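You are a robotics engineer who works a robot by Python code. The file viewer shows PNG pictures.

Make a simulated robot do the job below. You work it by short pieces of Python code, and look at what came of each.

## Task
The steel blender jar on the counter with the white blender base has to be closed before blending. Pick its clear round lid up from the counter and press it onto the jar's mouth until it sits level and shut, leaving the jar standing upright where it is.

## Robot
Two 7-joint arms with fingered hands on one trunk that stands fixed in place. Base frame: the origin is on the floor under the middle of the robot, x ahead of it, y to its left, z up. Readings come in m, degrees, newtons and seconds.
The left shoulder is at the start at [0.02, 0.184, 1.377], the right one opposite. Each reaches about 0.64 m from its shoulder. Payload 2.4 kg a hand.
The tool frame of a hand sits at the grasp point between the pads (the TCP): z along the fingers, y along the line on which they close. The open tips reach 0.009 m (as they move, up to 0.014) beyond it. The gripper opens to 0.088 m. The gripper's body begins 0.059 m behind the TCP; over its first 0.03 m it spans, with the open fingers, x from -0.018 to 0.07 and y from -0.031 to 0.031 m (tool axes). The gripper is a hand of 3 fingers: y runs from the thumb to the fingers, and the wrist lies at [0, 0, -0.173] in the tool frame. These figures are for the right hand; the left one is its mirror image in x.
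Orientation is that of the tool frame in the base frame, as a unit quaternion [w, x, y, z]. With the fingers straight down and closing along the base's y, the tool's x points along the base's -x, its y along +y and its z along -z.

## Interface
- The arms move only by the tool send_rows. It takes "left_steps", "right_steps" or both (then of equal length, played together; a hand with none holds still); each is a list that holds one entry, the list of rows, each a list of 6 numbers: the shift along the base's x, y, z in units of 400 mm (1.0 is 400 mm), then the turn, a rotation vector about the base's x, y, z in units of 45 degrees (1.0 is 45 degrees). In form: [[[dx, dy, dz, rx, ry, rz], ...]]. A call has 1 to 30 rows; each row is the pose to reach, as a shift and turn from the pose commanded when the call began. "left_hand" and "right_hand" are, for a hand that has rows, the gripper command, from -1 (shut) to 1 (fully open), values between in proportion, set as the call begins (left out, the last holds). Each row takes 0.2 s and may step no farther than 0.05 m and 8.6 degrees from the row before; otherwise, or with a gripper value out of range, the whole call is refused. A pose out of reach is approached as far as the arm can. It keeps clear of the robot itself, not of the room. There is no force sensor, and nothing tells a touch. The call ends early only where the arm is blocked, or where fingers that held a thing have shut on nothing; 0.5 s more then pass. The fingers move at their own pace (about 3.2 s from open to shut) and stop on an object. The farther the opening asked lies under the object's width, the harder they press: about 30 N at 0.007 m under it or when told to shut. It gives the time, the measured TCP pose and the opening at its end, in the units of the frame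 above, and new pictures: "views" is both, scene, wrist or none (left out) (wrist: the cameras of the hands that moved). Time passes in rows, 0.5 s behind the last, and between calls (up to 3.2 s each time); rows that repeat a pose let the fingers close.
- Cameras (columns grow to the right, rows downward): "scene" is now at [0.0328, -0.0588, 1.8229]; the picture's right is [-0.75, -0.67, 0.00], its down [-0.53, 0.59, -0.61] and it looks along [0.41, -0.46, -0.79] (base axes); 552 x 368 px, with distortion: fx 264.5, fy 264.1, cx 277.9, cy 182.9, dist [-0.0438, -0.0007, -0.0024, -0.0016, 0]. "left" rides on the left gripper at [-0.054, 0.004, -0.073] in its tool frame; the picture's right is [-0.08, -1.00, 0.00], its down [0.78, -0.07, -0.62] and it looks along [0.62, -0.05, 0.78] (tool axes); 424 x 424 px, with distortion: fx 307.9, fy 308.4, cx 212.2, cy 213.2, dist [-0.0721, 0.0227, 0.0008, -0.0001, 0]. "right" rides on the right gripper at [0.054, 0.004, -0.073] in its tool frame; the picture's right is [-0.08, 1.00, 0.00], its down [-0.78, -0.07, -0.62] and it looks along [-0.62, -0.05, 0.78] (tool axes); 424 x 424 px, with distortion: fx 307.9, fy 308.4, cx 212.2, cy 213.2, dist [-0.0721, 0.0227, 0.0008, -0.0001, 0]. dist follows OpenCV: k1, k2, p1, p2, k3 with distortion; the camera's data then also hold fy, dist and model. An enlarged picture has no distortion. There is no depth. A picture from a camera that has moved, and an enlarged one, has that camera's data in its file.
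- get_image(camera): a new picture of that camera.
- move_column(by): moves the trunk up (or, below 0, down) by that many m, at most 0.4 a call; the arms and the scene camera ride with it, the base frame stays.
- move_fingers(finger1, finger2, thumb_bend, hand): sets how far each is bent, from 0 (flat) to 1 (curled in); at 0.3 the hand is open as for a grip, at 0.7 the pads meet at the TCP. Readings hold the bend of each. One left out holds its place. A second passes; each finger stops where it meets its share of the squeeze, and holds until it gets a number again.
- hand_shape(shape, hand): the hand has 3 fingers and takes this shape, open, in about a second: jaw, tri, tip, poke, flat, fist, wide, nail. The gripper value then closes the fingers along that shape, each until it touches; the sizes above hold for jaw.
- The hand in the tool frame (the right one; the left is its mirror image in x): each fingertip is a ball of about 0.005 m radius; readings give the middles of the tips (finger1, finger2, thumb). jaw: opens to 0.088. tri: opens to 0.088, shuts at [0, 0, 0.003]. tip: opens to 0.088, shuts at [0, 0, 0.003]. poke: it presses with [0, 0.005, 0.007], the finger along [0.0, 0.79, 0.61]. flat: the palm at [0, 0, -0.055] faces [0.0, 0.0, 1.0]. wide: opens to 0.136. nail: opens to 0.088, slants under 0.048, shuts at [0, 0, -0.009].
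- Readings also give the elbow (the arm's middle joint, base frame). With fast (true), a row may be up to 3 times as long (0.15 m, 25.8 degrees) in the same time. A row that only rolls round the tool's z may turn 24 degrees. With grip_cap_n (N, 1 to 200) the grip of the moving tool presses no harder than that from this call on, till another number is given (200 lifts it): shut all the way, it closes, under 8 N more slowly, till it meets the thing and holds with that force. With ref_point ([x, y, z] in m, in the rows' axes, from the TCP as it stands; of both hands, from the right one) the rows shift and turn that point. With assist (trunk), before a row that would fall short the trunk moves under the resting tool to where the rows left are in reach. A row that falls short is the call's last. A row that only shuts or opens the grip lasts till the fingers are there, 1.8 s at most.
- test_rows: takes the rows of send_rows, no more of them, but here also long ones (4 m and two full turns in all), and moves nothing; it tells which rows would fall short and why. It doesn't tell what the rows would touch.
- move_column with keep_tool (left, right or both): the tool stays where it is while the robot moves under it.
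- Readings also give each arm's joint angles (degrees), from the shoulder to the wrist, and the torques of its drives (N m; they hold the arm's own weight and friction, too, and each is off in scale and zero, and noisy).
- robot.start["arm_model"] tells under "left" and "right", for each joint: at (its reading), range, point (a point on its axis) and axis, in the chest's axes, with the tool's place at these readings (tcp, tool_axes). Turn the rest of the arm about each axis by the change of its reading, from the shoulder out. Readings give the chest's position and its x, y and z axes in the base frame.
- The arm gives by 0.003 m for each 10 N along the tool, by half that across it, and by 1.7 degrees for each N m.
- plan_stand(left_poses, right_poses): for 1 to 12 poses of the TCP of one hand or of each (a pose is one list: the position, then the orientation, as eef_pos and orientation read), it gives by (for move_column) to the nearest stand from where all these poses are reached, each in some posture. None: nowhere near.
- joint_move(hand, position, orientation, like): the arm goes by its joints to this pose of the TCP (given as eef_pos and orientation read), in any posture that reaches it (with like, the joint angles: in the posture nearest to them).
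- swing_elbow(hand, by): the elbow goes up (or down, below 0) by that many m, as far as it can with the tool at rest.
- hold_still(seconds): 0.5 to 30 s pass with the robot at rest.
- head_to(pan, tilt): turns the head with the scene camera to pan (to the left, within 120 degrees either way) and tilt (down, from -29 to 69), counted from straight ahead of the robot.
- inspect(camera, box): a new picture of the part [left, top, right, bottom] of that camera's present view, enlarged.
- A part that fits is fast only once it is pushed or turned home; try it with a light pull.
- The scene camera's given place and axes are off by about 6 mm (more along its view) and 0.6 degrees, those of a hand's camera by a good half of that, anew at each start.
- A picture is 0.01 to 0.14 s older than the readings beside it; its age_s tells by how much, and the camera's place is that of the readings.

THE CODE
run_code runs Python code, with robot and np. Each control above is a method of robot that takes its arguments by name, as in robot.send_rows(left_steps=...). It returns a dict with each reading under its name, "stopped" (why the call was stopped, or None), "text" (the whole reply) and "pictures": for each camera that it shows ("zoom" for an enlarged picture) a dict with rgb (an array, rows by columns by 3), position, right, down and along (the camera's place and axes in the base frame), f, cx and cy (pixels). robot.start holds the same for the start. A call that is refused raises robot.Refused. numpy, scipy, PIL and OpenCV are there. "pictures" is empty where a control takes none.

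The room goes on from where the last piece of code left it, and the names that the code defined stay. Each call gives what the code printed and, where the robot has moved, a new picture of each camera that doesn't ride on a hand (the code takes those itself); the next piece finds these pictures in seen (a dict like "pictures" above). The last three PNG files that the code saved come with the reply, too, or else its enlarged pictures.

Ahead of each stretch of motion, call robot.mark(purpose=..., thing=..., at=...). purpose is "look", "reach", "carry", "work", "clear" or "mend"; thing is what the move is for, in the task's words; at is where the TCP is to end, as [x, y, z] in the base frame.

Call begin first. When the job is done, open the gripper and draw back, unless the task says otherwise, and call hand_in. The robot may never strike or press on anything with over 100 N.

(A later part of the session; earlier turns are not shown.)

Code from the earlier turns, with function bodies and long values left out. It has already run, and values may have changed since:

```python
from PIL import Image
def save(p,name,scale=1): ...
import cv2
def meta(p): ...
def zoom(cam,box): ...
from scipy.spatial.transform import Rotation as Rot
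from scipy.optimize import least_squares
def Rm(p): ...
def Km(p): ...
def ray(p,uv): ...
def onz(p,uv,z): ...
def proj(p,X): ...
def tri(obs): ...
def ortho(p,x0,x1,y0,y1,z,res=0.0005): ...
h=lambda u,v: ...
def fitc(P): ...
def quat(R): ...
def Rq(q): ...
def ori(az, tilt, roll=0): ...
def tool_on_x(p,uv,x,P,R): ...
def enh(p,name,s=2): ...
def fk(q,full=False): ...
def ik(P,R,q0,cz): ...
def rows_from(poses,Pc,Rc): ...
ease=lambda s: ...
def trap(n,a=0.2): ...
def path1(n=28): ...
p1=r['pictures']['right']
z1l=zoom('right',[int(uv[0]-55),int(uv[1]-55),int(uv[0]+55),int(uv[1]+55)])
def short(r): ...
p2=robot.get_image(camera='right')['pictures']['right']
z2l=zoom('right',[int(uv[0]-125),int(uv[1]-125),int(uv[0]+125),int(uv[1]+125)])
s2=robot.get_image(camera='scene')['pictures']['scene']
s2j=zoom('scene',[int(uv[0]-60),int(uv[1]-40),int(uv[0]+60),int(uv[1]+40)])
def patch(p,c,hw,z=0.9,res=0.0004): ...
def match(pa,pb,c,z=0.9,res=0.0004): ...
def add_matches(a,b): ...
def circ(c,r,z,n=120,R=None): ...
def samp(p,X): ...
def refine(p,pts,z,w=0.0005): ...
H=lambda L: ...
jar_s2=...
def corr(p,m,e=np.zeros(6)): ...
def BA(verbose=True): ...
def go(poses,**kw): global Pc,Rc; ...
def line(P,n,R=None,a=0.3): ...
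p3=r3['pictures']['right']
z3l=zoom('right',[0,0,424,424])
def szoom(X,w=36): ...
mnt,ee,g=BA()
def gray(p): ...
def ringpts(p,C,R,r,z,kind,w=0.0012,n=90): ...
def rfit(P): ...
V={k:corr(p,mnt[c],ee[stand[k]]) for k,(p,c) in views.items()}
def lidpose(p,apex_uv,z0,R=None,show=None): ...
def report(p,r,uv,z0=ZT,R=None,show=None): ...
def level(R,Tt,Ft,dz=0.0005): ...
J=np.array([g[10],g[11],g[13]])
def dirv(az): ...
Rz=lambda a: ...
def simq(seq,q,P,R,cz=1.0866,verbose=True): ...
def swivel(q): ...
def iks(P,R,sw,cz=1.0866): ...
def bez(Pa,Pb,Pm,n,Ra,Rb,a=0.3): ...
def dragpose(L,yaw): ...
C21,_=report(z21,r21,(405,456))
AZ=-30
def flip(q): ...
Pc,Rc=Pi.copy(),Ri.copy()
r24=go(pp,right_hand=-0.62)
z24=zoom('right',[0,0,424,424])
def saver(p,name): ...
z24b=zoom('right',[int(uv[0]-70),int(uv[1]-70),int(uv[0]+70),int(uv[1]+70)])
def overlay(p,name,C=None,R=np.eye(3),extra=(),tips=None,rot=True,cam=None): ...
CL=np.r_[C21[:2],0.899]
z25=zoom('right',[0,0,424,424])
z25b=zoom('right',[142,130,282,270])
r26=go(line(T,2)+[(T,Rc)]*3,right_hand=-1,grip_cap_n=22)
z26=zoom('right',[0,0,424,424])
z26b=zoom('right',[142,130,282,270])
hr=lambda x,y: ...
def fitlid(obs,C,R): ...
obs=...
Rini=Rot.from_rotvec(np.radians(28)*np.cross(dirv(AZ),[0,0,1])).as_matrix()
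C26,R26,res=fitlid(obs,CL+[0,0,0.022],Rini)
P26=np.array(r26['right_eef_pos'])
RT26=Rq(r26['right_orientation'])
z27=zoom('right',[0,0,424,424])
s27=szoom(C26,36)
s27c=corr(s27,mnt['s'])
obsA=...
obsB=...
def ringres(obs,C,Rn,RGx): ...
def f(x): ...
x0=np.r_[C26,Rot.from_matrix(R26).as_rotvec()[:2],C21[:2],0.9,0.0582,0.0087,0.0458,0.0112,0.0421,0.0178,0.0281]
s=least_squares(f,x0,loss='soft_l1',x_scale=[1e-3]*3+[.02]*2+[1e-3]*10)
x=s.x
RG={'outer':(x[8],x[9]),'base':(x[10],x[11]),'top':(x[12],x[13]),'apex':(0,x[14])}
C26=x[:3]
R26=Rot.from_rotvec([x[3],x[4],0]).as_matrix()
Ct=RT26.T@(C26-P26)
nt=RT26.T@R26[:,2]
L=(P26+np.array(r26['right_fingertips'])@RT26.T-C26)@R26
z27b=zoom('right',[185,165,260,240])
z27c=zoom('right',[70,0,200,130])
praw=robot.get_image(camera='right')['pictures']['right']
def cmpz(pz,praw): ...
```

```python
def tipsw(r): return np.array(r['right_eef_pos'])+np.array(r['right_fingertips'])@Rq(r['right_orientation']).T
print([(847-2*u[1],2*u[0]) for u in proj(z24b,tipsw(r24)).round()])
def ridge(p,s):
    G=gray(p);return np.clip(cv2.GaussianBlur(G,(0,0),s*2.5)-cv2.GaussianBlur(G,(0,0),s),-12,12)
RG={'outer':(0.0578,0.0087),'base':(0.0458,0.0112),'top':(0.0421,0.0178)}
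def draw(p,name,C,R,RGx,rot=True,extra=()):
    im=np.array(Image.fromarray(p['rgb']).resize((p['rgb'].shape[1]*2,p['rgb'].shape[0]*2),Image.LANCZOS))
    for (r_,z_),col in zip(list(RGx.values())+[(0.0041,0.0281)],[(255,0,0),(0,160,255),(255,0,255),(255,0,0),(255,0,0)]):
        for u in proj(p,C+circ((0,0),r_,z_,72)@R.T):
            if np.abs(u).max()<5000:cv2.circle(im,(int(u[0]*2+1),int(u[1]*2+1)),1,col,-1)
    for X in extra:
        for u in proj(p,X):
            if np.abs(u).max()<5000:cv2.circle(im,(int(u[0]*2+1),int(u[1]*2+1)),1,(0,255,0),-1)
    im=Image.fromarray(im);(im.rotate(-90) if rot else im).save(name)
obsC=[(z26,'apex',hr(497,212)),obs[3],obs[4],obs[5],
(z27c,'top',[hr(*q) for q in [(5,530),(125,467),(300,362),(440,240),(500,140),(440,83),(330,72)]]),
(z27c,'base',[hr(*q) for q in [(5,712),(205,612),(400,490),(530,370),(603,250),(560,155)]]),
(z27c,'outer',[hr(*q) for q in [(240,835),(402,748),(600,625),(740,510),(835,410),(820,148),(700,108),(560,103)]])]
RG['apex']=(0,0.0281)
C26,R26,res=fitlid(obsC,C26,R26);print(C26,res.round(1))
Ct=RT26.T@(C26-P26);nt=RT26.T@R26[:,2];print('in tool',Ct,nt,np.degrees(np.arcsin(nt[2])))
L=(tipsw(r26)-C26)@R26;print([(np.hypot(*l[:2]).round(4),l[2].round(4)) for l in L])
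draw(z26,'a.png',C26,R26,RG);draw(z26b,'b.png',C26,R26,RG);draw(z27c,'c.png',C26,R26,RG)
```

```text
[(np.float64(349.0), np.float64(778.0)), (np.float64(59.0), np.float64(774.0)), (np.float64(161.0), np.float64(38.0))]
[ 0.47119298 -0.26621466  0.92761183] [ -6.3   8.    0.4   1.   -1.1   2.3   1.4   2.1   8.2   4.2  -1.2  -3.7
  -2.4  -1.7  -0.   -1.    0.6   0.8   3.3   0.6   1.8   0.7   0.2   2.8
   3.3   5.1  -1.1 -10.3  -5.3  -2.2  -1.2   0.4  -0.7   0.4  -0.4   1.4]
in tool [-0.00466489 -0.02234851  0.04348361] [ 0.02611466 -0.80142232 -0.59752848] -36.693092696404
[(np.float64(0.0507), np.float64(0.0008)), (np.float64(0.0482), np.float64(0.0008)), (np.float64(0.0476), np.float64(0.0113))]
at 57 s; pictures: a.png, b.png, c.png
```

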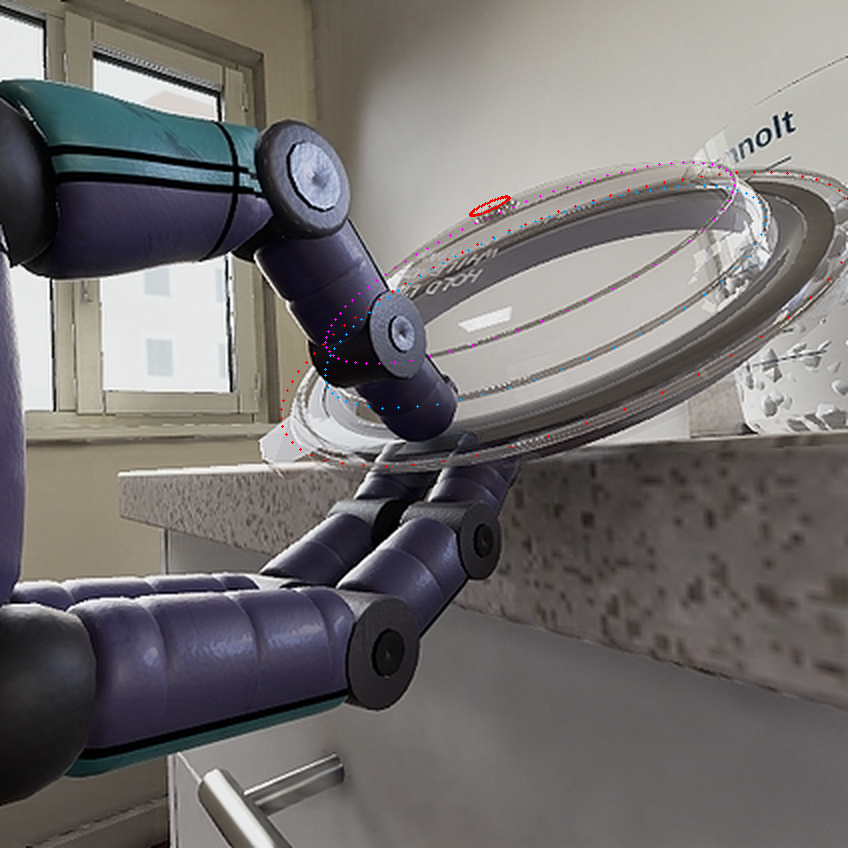

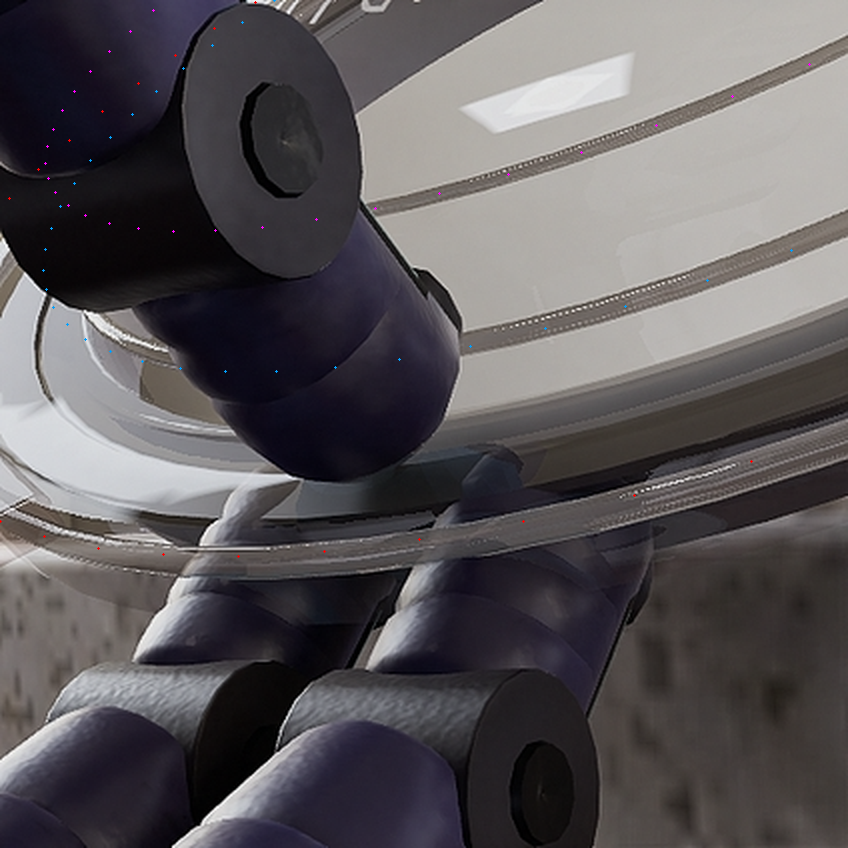

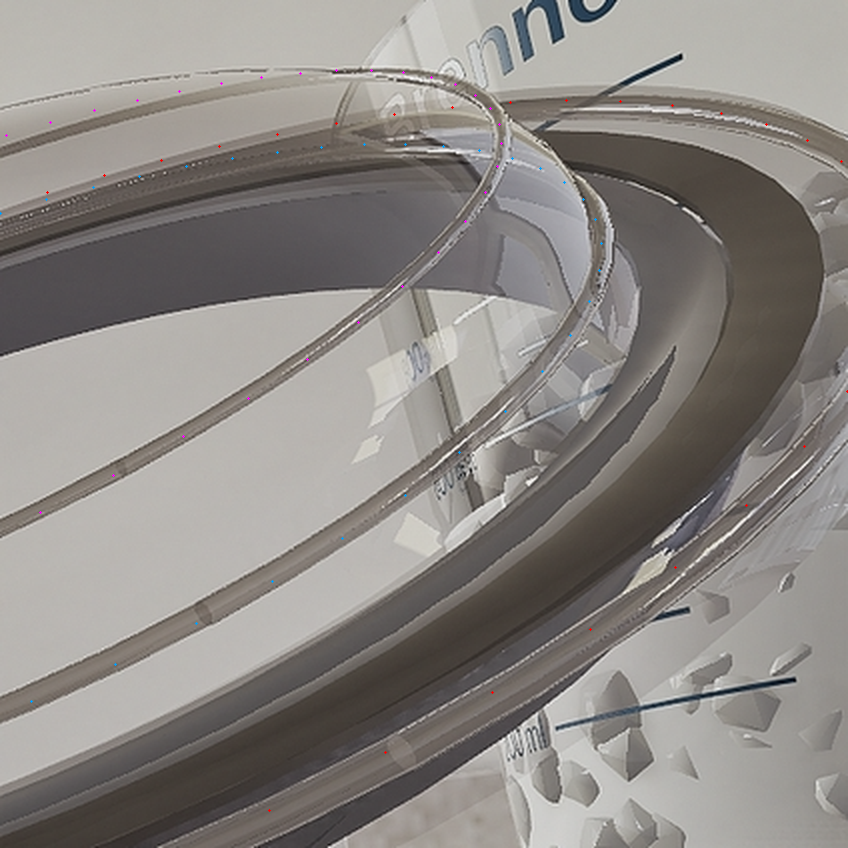

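```python
obsC2=obsC+[(z26,'outer',[hr(*q) for q in [(294,420),(304,385)]]),(z26b,'base',[hr(92,318),hr(150,354)]),(z27c,'top',[hr(5,148),hr(130,113),hr(250,88)]),obsA[-1],obsA[-2]]
def f(x):
    RGx={'outer':(x[5],0.0087),'base':(x[6],x[7]),'top':(x[8],x[9]),'apex':(0,x[10])}
    return np.r_[ringres(obsC2,x[:3],Rot.from_rotvec([x[3],x[4],0]).as_matrix(),RGx)/0.3,(x[5:]-x0[5:])/np.array([.0001,.0001,.002,.0001,.002,.002])]
x0=np.r_[C26,Rot.from_matrix(R26).as_rotvec()[:2],0.0582,0.0458,0.0112,0.0421,0.0178,0.0281]
s=least_squares(f,x0,x_scale=[1e-3]*3+[.02]*2+[1e-3]*6);x=s.x;print(x.round(4),s.fun.round(1))
RG={'outer':(x[5],0.0087),'base':(x[6],x[7]),'top':(x[8],x[9]),'apex':(0,x[10])}
C26=x[:3];R26=Rot.from_rotvec([x[3],x[4],0]).as_matrix()
Ct=RT26.T@(C26-P26);nt=RT26.T@R26[:,2];print('in tool',Ct,nt,np.degrees(np.arcsin(nt[2])))
L=(tipsw(r26)-C26)@R26;print([(np.hypot(*l[:2]).round(4),l[2].round(4)) for l in L])
draw(z26,'a.png',C26,R26,RG)
def hand_for_lid(C,az,dip=0):
    # hand pose that puts the lid's bottom centre at C, far side dipped by dip degrees
    R=ori(az,54,270);n=R@nt;nd=np.cos(np.radians(dip))*np.array([0,0,1.])+np.sin(np.radians(dip))*dirv(az)
    ax=np.cross(n,nd);R=Rot.from_rotvec(ax/np.linalg.norm(ax)*np.arcsin(np.linalg.norm(ax))).as_matrix()@R
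    return np.array(C)-R@Ct,R
JT=np.array([J[0],J[1],J[2]-0.0025])
for az in (-70,-78,-85):
    a=hand_for_lid(JT+[0,0,0.03],az);b=hand_for_lid(JT,az,3)
    seq=[(Pc+[0,-0.005,0.10],ori(-34,80,270)),(Pc+[-0.02,-0.08,0.16],ori(-50,68,270)),a,b,(b[0],ori(az,30,270)),(b[0]-0.03*dirv(az),ori(az,30,270)),(JT+[0,0,0.08],ori(-42,25,180)),(JT+[0,0,0.015],ori(-42,25,180))]
    print(az,a[0],robot.test_rows(right_steps=rows_from(seq,Pc,Rc))['text'].split('right fingertips')[0])
    simq(seq,np.array(r26['right_joint angles']),Pc,Rc)
```

```text
[ 0.4732 -0.268   0.9272 -0.324  -0.553   0.058   0.0458  0.012   0.042
  0.0184  0.0279] [ 0.4  0.8  1.   0.8 -0.8  0.2 -0.6 -0.6  0.1  0.6  0.2 -0.4  0.3  0.5
  1.1 -0.7 -0.2 -0.3  1.3  1.4  1.4 -0.5 -1.5 -0.5 -0.2  1.5  1.3 -2.
 -1.7 -0.4  0.1  1.2  1.2  2.4  0.1 -0.4  0.8 -0.6  0.4  0.1 -0.4  0.3
  0.8 -4.1 -0.2  4.6  2.7 -0.4 -2.8 -3.9 -3.7  2.3 -2.  -0.   0.4 -1.4
  0.3 -0.1]
in tool [-0.00411078 -0.02192222  0.04613034] [ 0.00152482 -0.80407541 -0.59452536] -36.47880345113532
[(np.float64(0.0524), np.float64(0.0022)), (np.float64(0.0501), np.float64(0.0026)), (np.float64(0.0494), np.float64(0.0129))]
-70 [ 0.35758929 -0.4641562   1.06031848] right hand would fall short: row 7, 8 (row 7: joint 7 at its end (1 is at the shoulder); short by 0.046 m and 53.0 degrees; another posture of the arm reaches the last pose; with assist the robot looks for a place from which the rows are in reach)

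[ 136.   -2.    5.  120. -138.  -70.  -13.] 0.0 maxstep 3 elbow [ 0.205 -0.175  1.24 ] wrist [ 0.29  -0.158  1.035]
[ 153.    5.   -1.  115. -114.  -50.  -40.] 0.0 maxstep 4 elbow [ 0.151 -0.207  1.287] wrist [ 0.308 -0.205  1.13 ]
[157.  23. -16. 100. -91. -45. -71.] 0.0 maxstep 4 elbow [ 0.126 -0.284  1.278] wrist [ 0.31  -0.333  1.163]
[154.  25. -15. 100. -92. -43. -69.] 0.0 maxstep 0 elbow [ 0.135 -0.292  1.269] wrist [ 0.312 -0.339  1.143]
[ 156.   39.   -5.   83.  -67.  -57. -104.] 0.0 maxstep 4 elbow [ 0.12  -0.336  1.244] wrist [ 0.328 -0.383  1.183]
[160.  36.  -6.  92. -68. -56. -97.] 0.0 maxstep 1 elbow [ 0.111 -0.326  1.258] wrist [ 0.318 -0.355  1.183]
[ 131.   19.  -65.   45. -137.   70. -106.] 0.0 maxstep 90 elbow [ 0.192 -0.286  1.22 ] wrist [ 0.324 -0.461  1.257]
[ 128.   17.  -60.   60. -133.   56. -113.] 0.0 maxstep 2 elbow [ 0.204 -0.275  1.212] wrist [ 0.324 -0.461  1.192]
-78 [ 0.36415404 -0.4616793   1.06031848] right hand would fall short: row 7, 8 (row 7: joint 7 at its end (1 is at the shoulder); short by 0.042 m and 51.0 degrees; another posture of the arm reaches the last pose; with assist the robot looks for a place from which the rows are in reach)

[ 136.   -2.    5.  120. -138.  -70.  -13.] 0.0 maxstep 3 elbow [ 0.205 -0.175  1.24 ] wrist [ 0.29  -0.158  1.035]
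[ 153.    5.   -1.  115. -114.  -50.  -40.] 0.0 maxstep 4 elbow [ 0.151 -0.207  1.287] wrist [ 0.308 -0.205  1.13 ]
[152.  23. -11.  93. -84. -53. -71.] 0.0 maxstep 3 elbow [ 0.145 -0.281  1.268] wrist [ 0.335 -0.325  1.163]
[149.  25. -11.  93. -85. -51. -69.] 0.0 maxstep 0 elbow [ 0.152 -0.288  1.259] wrist [ 0.337 -0.332  1.143]
[150.  37.  -1.  78. -65. -62. -98.] 0.0 maxstep 3 elbow [ 0.136 -0.33   1.239] wrist [ 0.346 -0.378  1.183]
[154.  34.  -2.  86. -66. -62. -91.] 0.0 maxstep 1 elbow [ 0.131 -0.32   1.252] wrist [ 0.34  -0.348  1.183]
[ 131.   20.  -64.   45. -138.   70. -105.] 0.0 maxstep 93 elbow [ 0.191 -0.287  1.221] wrist [ 0.324 -0.461  1.257]
[ 128.   17.  -59.   60. -134.   56. -112.] 0.0 maxstep 2 elbow [ 0.202 -0.276  1.213] wrist [ 0.324 -0.461  1.192]
-85 [ 0.37013308 -0.46028004  1.06031848] right hand would fall short: row 7, 8 (row 7: joint 7 at its end (1 is at the shoulder); short by 0.04 m and 52.0 degrees; another posture of the arm reaches the last pose; with assist the robot looks for a place from which the rows are in reach)

[ 136.   -2.    5.  120. -138.  -70.  -13.] 0.0 maxstep 3 elbow [ 0.205 -0.175  1.24 ] wrist [ 0.29  -0.158  1.035]
[ 153.    5.   -1.  115. -114.  -50.  -40.] 0.0 maxstep 4 elbow [ 0.151 -0.207  1.287] wrist [ 0.308 -0.205  1.13 ]
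[147.  22.  -8.  86. -79. -60. -71.] 0.0 maxstep 4 elbow [ 0.162 -0.278  1.257] wrist [ 0.358 -0.322  1.163]
[144.  24.  -7.  86. -79. -58. -69.] 0.0 maxstep 0 elbow [ 0.167 -0.285  1.248] wrist [ 0.359 -0.328  1.143]
[145.  36.   2.  72. -63. -67. -93.] 0.0 maxstep 3 elbow [ 0.152 -0.324  1.232] wrist [ 0.363 -0.375  1.183]
[148.  33.   2.  79. -63. -66. -87.] 0.0 maxstep 1 elbow [ 0.149 -0.313  1.244] wrist [ 0.36  -0.345  1.183]
[ 131.   20.  -63.   45. -139.   69. -105.] 0.0 maxstep 96 elbow [ 0.19  -0.287  1.222] wrist [ 0.324 -0.461  1.257]
[ 129.   17.  -58.   60. -135.   55. -112.] 0.0 maxstep 2 elbow [ 0.202 -0.277  1.214] wrist [ 0.324 -0.461  1.192]
at 57 s; pictures: scene, a.png
```

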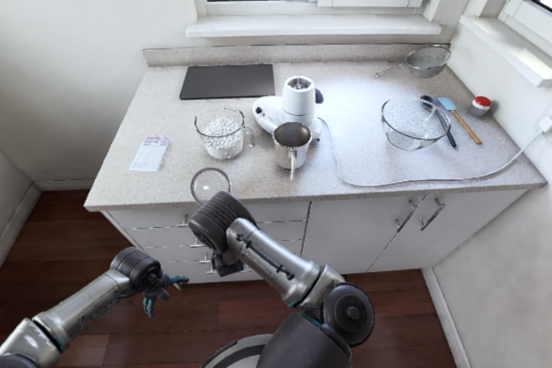

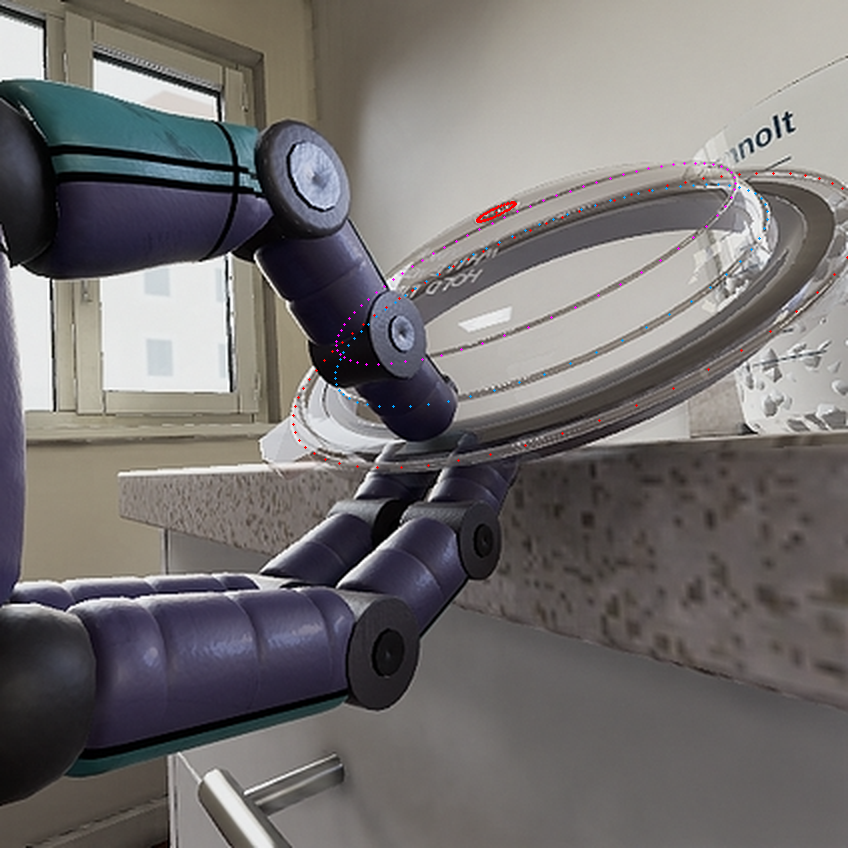

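```python
Ct=np.array([-0.003,-0.0222,0.0456]);AJ=-78
Pe,Re=hand_for_lid(JT+[0,0,0.025],AJ)
B=[Pc.copy(),Pc+[0,0,0.15],Pe+[0.01,0.08,0.035],Pe]
w=Rot.from_matrix(Re@Rc.T).as_rotvec();pp=[]
for s in trap(26,0.25):
    P=(1-s)**3*B[0]+3*s*(1-s)**2*B[1]+3*s*s*(1-s)*B[2]+s**3*B[3];pp.append((P,Rot.from_rotvec(w*ease(s)).as_matrix()@Rc))
def cyl(X,c,r,top): return np.min(np.hypot(np.maximum(0,np.linalg.norm(X[:,:2]-c,axis=1)-r),np.maximum(0,X[:,2]-top)))
Rlt=RT26.T@R26;cl=[]
for P,R in pp:
    X=P+(Ct+circ((0,0),0.066,0,36)@Rlt.T)@R.T;X=np.vstack([X,P+np.array([[0,0.04,-0.038],[0.07,0.015,-0.07]])@R.T])
    cl.append([cyl(X,[0.588,-0.415],0.078,1.025),cyl(X,[0.485,-0.445],0.03,1.01),cyl(X,JT[:2],0.057,JT[2]),cyl(X,[0.33,-0.455],0.025,1.012)])
print(np.min(cl,0));assert np.min(cl)>0.018
t=robot.test_rows(right_steps=rows_from(pp,Pc,Rc))['text'];print(t);assert 'every row is in reach' in t
robot.mark(purpose='carry',thing='clear round lid',at=hand_for_lid(JT,AJ)[0].tolist())
r28=go(pp)
z28=zoom('right',[0,0,424,424]);saver(z28,'b.png')
s28=szoom(JT+[0,0,0.01],45);save(s28,'c.png',2)
```

```text
[0.04438464 0.04551754 0.02657066 0.03351367]
every row is in reach
right fingertips at the last pose, as now bent (base frame): [[0.357, -0.462, 1.047], [0.373, -0.46, 1.047], [0.366, -0.463, 1.058]]
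{'clock': 62.7, 'stopped': None, 'right_eef_pos': [0.3663, -0.4621, 1.054], 'right_orientation': [0.047, -0.096, 0.888, -0.448], 'right_opening': 0.0037, 'right_bend': [0.68, 0.68, 0.68], 'right_fingertips': [[0.007, 0.0075, 0.0048], [-0.008, 0.0057, 0.0044], [-0.0004, -0.003, -0.0012]], 'right_joint angles': [151.8, 25.5, -8.4, 93.6, -88.3, -56.0, -69.1], 'right_joint torques': [5.17, -2.76, 1.19, -2.61, -0.2, -0.11, -0.01], 'chest position': [-0.0004, -0.0004, 1.0873]}
at 63 s; pictures: scene, b.png, c.png
```

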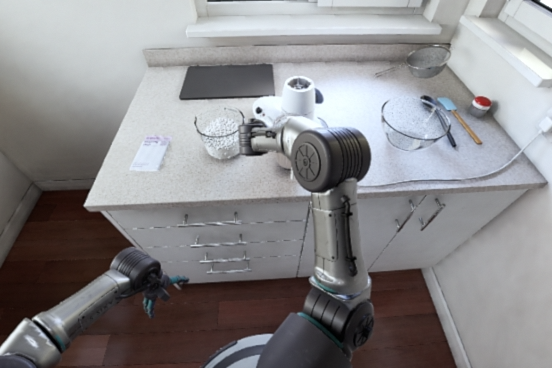

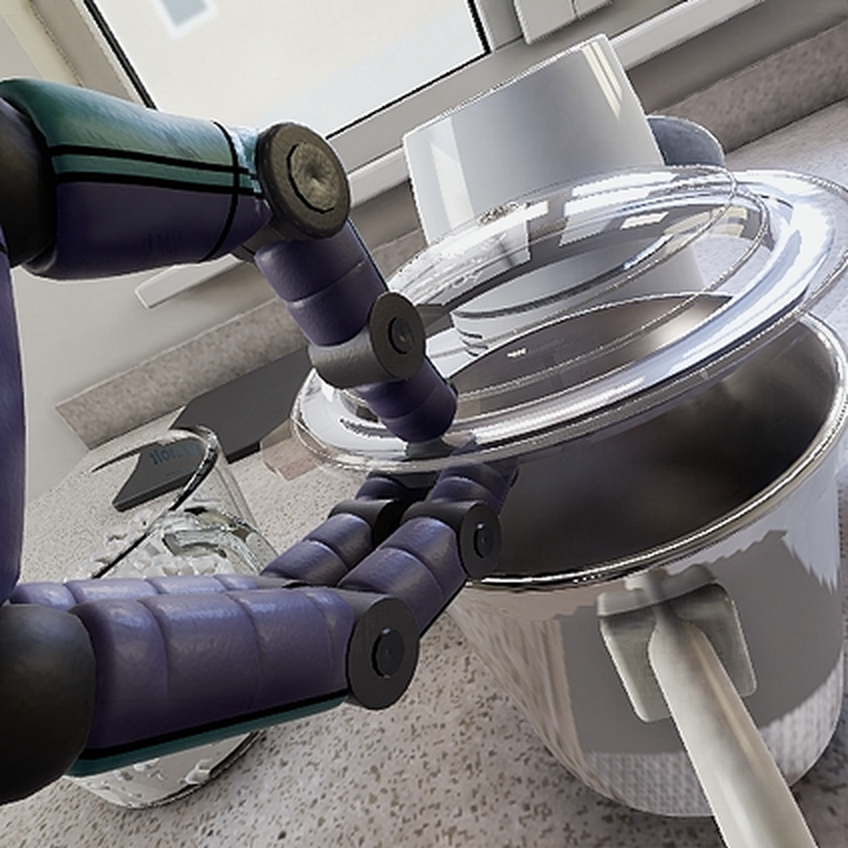

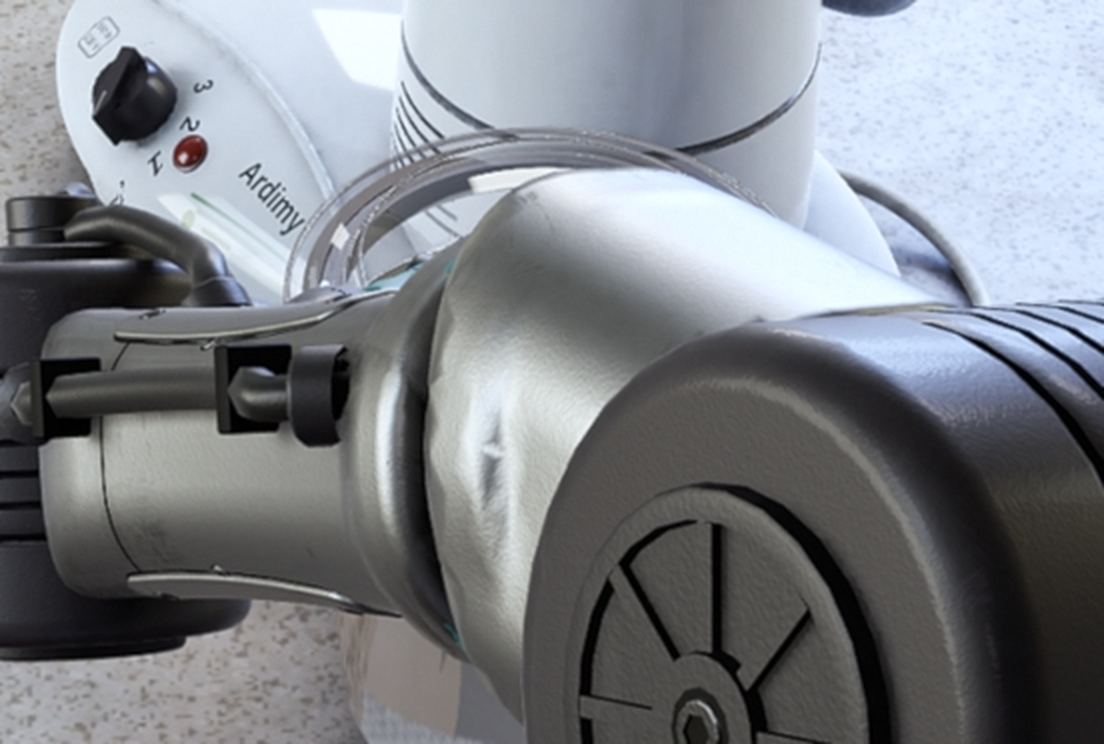

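```python
def lid_from_cam(p):
    Rr_=Rm(p)@Rm(z26).T;return p['position']+Rr_@(C26-z26['position']),Rr_@R26
C28,R28=lid_from_cam(z28);print(C28,np.degrees(R28[:2,2]),JT)
za=zoom('right',[70,0,250,180]);zb=zoom('right',[150,30,330,210]);zc_=zoom('right',[130,150,280,300])
ex=[circ(JT[:2],0.0555,JT[2],72)]
draw(za,'a.png',C28,R28,RG,extra=ex);draw(zb,'b.png',C28,R28,RG,extra=ex);draw(zc_,'c.png',C28,R28,RG,extra=ex)
```

```text
[ 0.38078068 -0.5117199   1.04534093] [-0.00109428  0.28819946] [ 0.37858239 -0.50985791  1.02051367]
at 63 s; pictures: a.png, b.png, c.png
```

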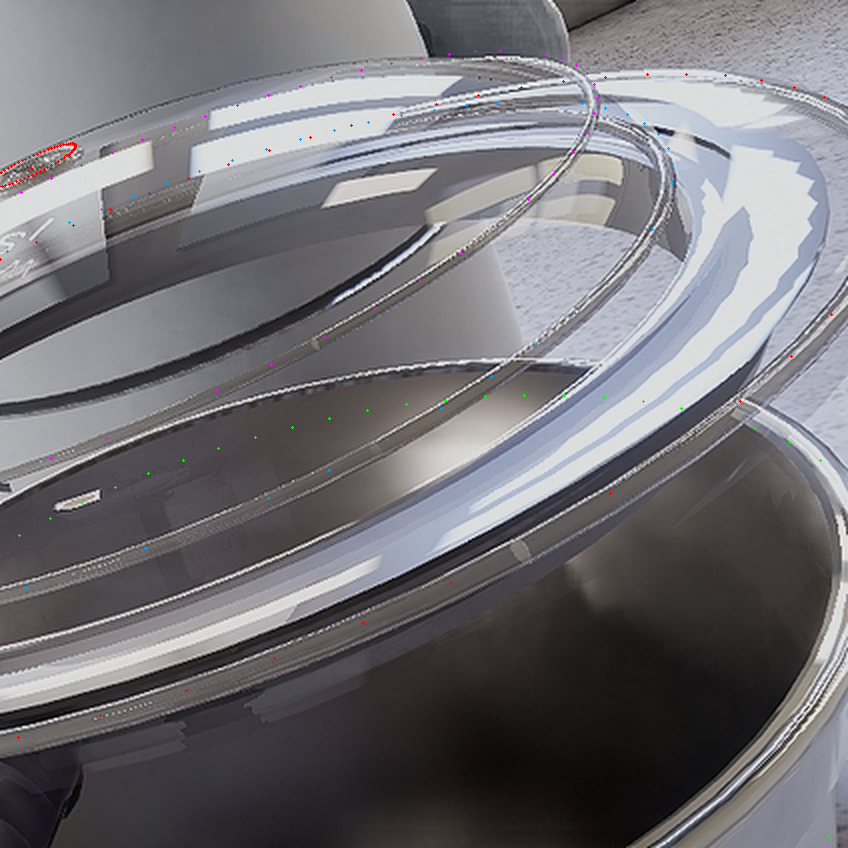

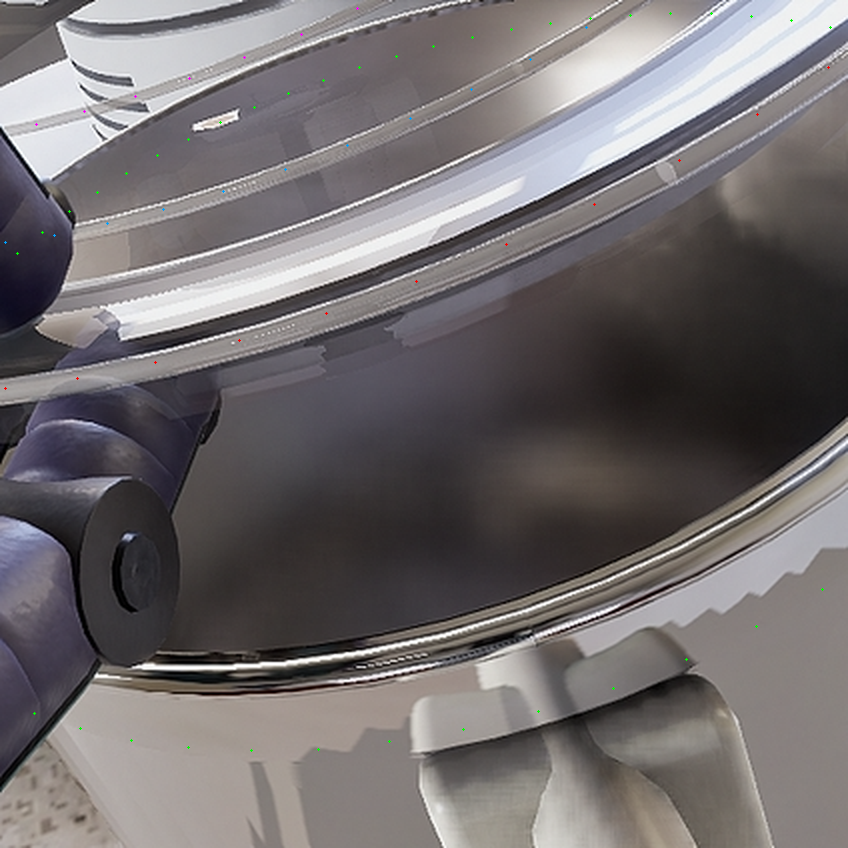

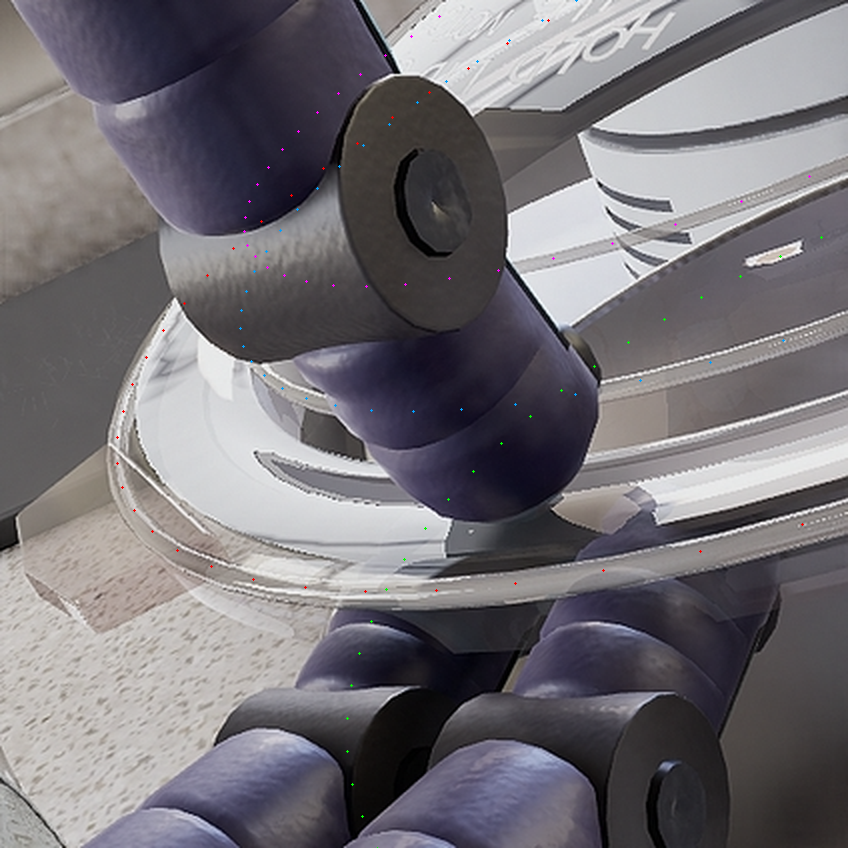

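```python
HR=lambda L:[hr(*q) for q in L]
jo=[(za,'jar',HR([(40,475),(120,437),(220,403),(330,377),(440,363),(560,361),(770,418),(820,470),(842,550),(830,645),(770,748),(670,835)])),
    (zb,'jar',HR([(130,672),(250,675),(400,660),(550,615),(700,555),(830,465),(100,148),(200,85),(330,33)])),
    (zc_,'jar',HR([(580,322),(700,243),(830,188)]))]
def fitjar(jo,r=0.055,free=False):
    def f(x): return ringres(jo,x[:3],Rot.from_rotvec([x[3],x[4],0]).as_matrix() if free else np.eye(3),{'jar':(r,0)})
    s=least_squares(f,np.r_[JT+[0,0,0.007],0,0][:5 if free else 3],x_scale=1e-3);print(s.x.round(4),s.fun.round(1));return s.x
Jh=fitjar(jo);fitjar(jo,free=True)
lo_=[(za,'top',HR([(5,475),(150,423),(316,344),(450,263),(545,185),(594,110),(560,68)])),
 (za,'base',HR([(5,592),(200,526),(378,448),(520,355),(620,268),(667,185),(630,128)])),
 (za,'outer',HR([(10,740),(250,668),(520,550),(700,435),(835,308),(830,106),(750,80),(650,73)])),
 (zc_,'outer',HR([(165,325),(125,390),(114,445),(135,520),(220,577),(350,597),(520,587),(700,552),(835,518)])),
 (zc_,'base',HR([(258,368),(300,402),(610,388),(840,322)])),(zc_,'top',HR([(520,266),(840,166)])),(z28,'apex',hr(497,214))]
C28,R28,res=fitlid(lo_,C28,R28);print(C28,np.degrees(R28[:2,2]),res.round(1))
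L=(tipsw(r28)-C28)@R28;print([(np.hypot(*l[:2]).round(4),l[2].round(4)) for l in L])
P28=np.array(r28['right_eef_pos']);RT28=Rq(r28['right_orientation']);print('cam in tool',RT28.T@(z28['position']-P28),'cmd',Pc,P28)
s28c=corr(s28,mnt['s'],ee[2])
for z in (1.050,1.054,1.058):print(z,fitc(onz(s28c,H([(286,285),(305,228),(370,168),(460,136),(560,129),(660,145),(740,183)]),z)))
print('jar scene');
for z in (1.022,1.026,1.030):print(z,fitc(onz(V['s2j'],jar_s2,z)))
jd=tool_on_x(z28,HR([(483,540),(388,652)]),0.0145,P28,RT28);L=(P28+jd@RT28.T-C28)@R28;print('joints',jd,[(np.hypot(*l[:2]).round(4),l[2].round(4)) for l in L])
```

```text
[ 0.3822 -0.5101  1.0253] [-0.4 -0.6 -0.5 -0.4 -0.2 -0.3 -0.4  0.1  1.   0.5 -0.1  0.4  0.9  0.4
 -0.5 -0.5 -1.2 -0.7  0.6 -0.3 -0.4  0.7  0.1  0.5]
[ 0.3837 -0.5145  1.0222 -0.0327 -0.0082] [-0.4 -0.4 -0.1  0.2  0.4  0.3 -0.5 -0.3  0.5  0.2  0.   0.7  0.1  0.2
 -0.2  0.  -0.7 -0.4  0.2 -0.3  0.   0.  -0.   0.7]
[ 0.3809938  -0.5114569   1.04522982] [-0.08555626  0.19945717] [ 0.3 -0.7 -0.7 -0.8 -0.5 -0.7  2.5  1.3  1.5 -1.   1.   0.8  0.7  3.1
  0.7  0.7 -1.1 -0.5  0.  -0.2 -1.5 -2.5  0.2 -0.9  0.5 -0.1 -1.8 -1.5
 -0.7  0.6 -0.3  2.8 -1.1  0.8  0.7  1.  -0.1 -0.4  2. ]
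[(np.float64(0.0531), np.float64(0.0001)), (np.float64(0.0514), np.float64(0.0017)), (np.float64(0.0506), np.float64(0.0121))]
cam in tool [ 0.05421293  0.00270915 -0.07307749] cmd [ 0.36529407 -0.46170409  1.05477813] [ 0.3663 -0.4621  1.054 ]
1.05 (array([ 0.3788, -0.5116]), np.float64(0.0595), np.float64(0.00027))
1.054 (array([ 0.3759, -0.5078]), np.float64(0.059), np.float64(0.00026))
1.058 (array([ 0.373, -0.504]), np.float64(0.0585), np.float64(0.00026))
jar scene
1.022 (array([ 0.3789, -0.5108]), np.float64(0.0564), np.float64(0.00055))
1.026 (array([ 0.3762, -0.5072]), np.float64(0.056), np.float64(0.00054))
1.03 (array([ 0.3735, -0.5036]), np.float64(0.0555), np.float64(0.00054))
joints [[ 0.0145      0.01344616 -0.01151487]
 [ 0.0145      0.02158258 -0.03000003]] [(np.float64(0.071), np.float64(0.0051)), (np.float64(0.0902), np.float64(0.0096))]
at 63 s; pictures: none, as the robot has not moved
```

```python
Cc=Pc+Rc@Ct   # commanded lid centre
dC=Cc-C28
JH=np.array([0.3824,-0.5112,1.0248])
Pn,Rn=hand_for_lid(np.r_[JH[:2],1.0295]+dC,AJ,5)
r29=go(line(Pn,6,Rn))
def look(r):
    z=zoom('right',[0,0,424,424]);C,R=lid_from_cam(z)
    a=zoom('right',[70,0,250,180]);b=zoom('right',[150,90,330,270])
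    ex=[circ(JH[:2],0.055,JH[2],72)]
    saver(z,'a.png');draw(a,'b.png',C,R,RG,extra=ex);draw(b,'c.png',C,R,RG,extra=ex);print(C)
    return z,a,b
z29,z29a,z29b=look(r29)
```

```text
{'clock': 64.1, 'stopped': None, 'right_eef_pos': [0.3669, -0.4618, 1.0431], 'right_orientation': [0.044, -0.098, 0.907, -0.408], 'right_opening': 0.0037, 'right_bend': [0.68, 0.68, 0.68], 'right_fingertips': [[0.007, 0.0075, 0.0048], [-0.008, 0.0057, 0.0044], [-0.0004, -0.003, -0.0012]], 'right_joint angles': [151.1, 28.4, -6.8, 90.6, -83.7, -55.8, -74.6], 'right_joint torques': [5.15, -2.51, 1.07, -2.43, -0.32, -0.02, 0.06], 'chest position': [-0.0004, -0.0004, 1.0873]}
[ 0.3815308  -0.50916241  1.02902958]
at 64 s; pictures: scene, a.png, b.png, c.png
```

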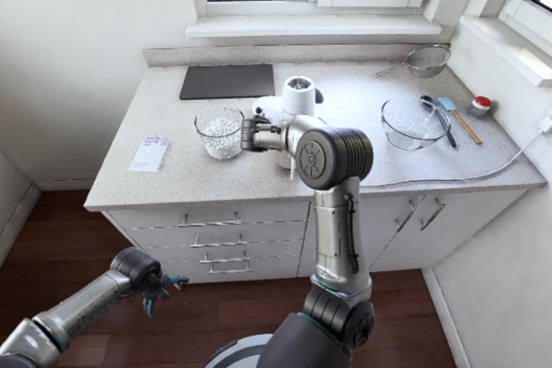

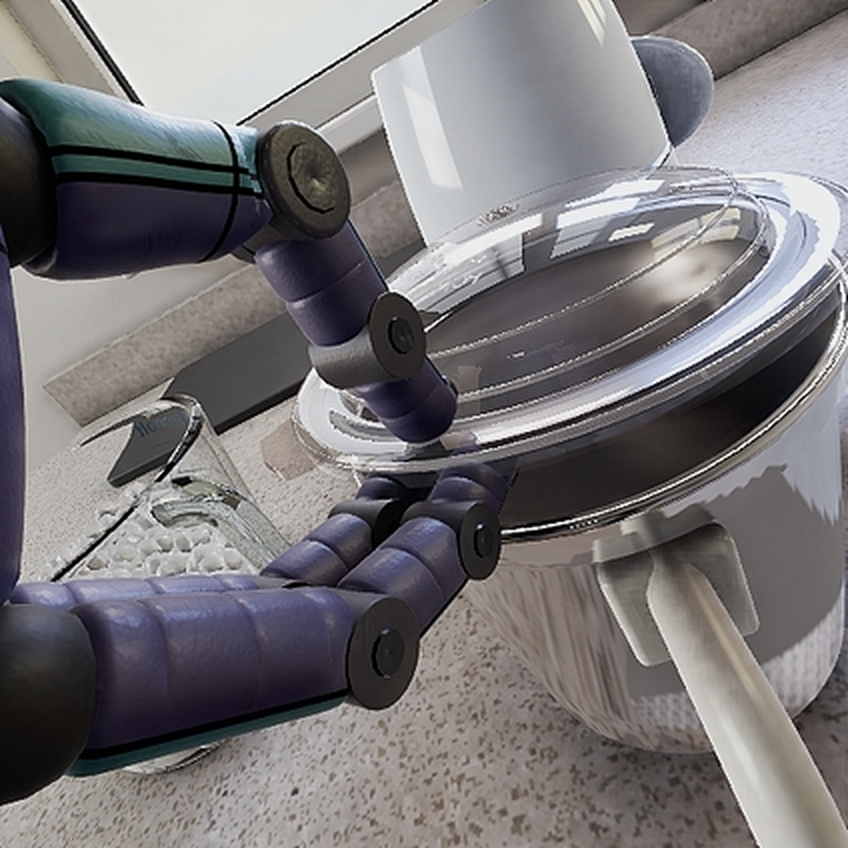

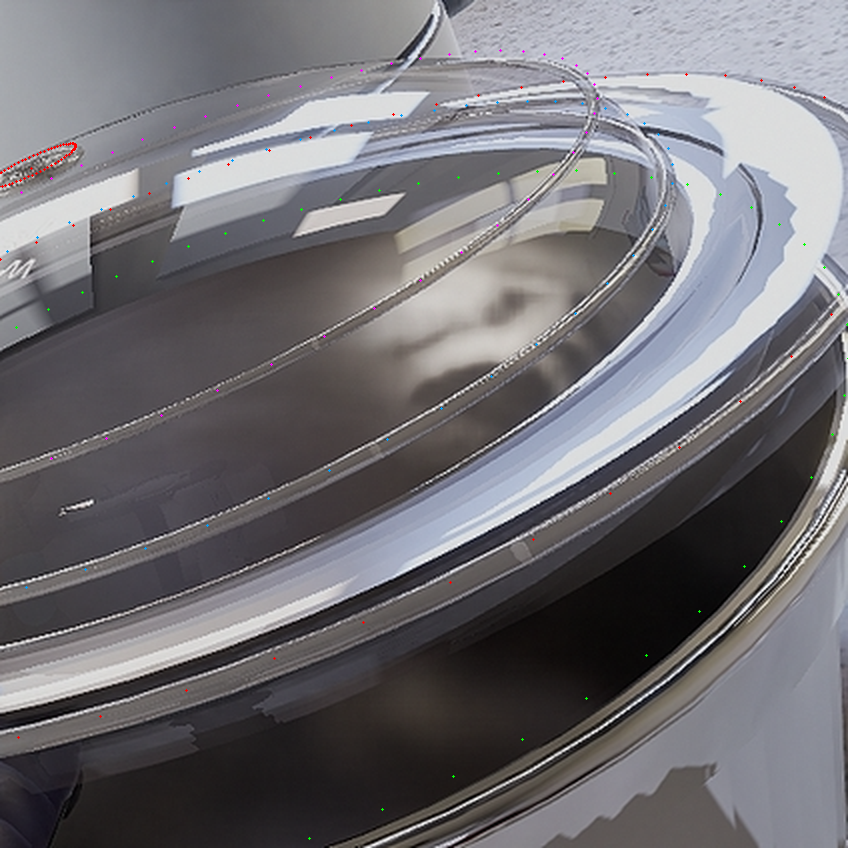

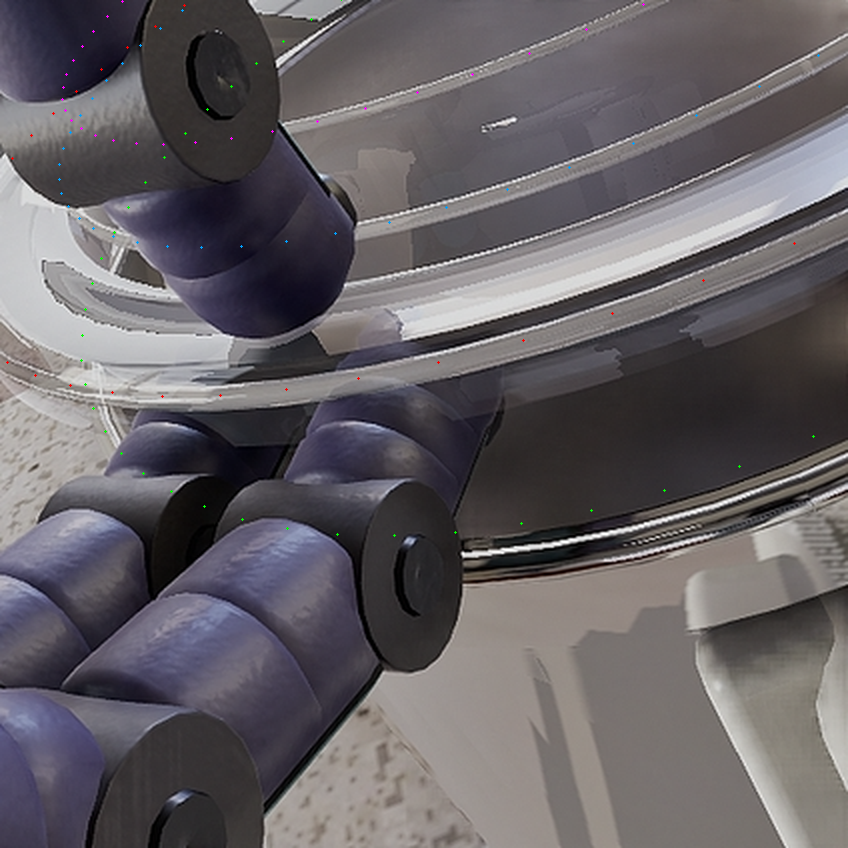

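```python
jo2=[(z29a,'jar',HR([(835,285),(846,400),(826,505),(750,620),(650,715),(550,780),(430,840)])),
     (z29b,'jar',HR([(470,559),(600,545),(720,513),(835,472),(112,435),(101,380),(119,260),(290,55),(340,10)]))]
J29=fitjar(jo2);J29f=fitjar(jo2,free=True)
C29=z29['position']+Rm(z29)@Rm(z28).T@(C28-z28['position']);R29=Rm(z29)@Rm(z28).T@R28
print(C29,np.degrees(R29[:2,2]),(J29-C29).round(4),(J29f[:3]-C29).round(4))
print('tips above bead',(tipsw(r29)-J29).round(4))
```

```text
[ 0.3817 -0.5106  1.0222] [-0.7  1.7  0.4 -0.4 -1.  -0.9 -0.7  0.7  0.2  0.2  0.1  0.4  0.6 -0.3
 -0.6 -1.2]
[ 0.3822 -0.5116  1.0222 -0.0162 -0.018 ] [-0.9  1.3  0.2 -0.3 -0.8 -0.6 -0.4  0.5  0.3  0.4  0.3 -0.4  0.1 -0.
  0.4 -0.1]
[ 0.38174208 -0.50888999  1.02893966] [ 0.92375971 -5.12567803] [-0.0001 -0.0017 -0.0067] [ 0.0004 -0.0028 -0.0067]
tips above bead [[-0.0219  0.0486  0.0121]
 [-0.0071  0.051   0.0137]
 [-0.0142  0.0478  0.0239]]
at 64 s; pictures: none, as the robot has not moved
```

```python
Cc=Pc+Rc@Ct
Pn,Rn=hand_for_lid(Cc+[0.0002,-0.0016,-0.0048],AJ,5.7)
r30=go(line(Pn,3,Rn))
z30,z30a,z30b=look(r30)
```

```text
{'clock': 64.9, 'stopped': None, 'right_eef_pos': [0.3673, -0.4643, 1.0404], 'right_orientation': [0.042, -0.098, 0.908, -0.405], 'right_opening': 0.0035, 'right_bend': [0.68, 0.68, 0.68], 'right_fingertips': [[0.007, 0.0075, 0.0048], [-0.0078, 0.0071, 0.0051], [-0.0001, -0.0017, -0.0018]], 'right_joint angles': [150.5, 28.8, -6.9, 90.2, -83.7, -55.4, -74.9], 'right_joint torques': [5.88, -2.24, 0.58, -2.1, -0.32, -0.03, 0.03], 'chest position': [-0.0004, -0.0002, 1.0873]}
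[ 0.38187246 -0.51045205  1.0245735 ]
at 65 s; pictures: scene, a.png, b.png, c.png
```

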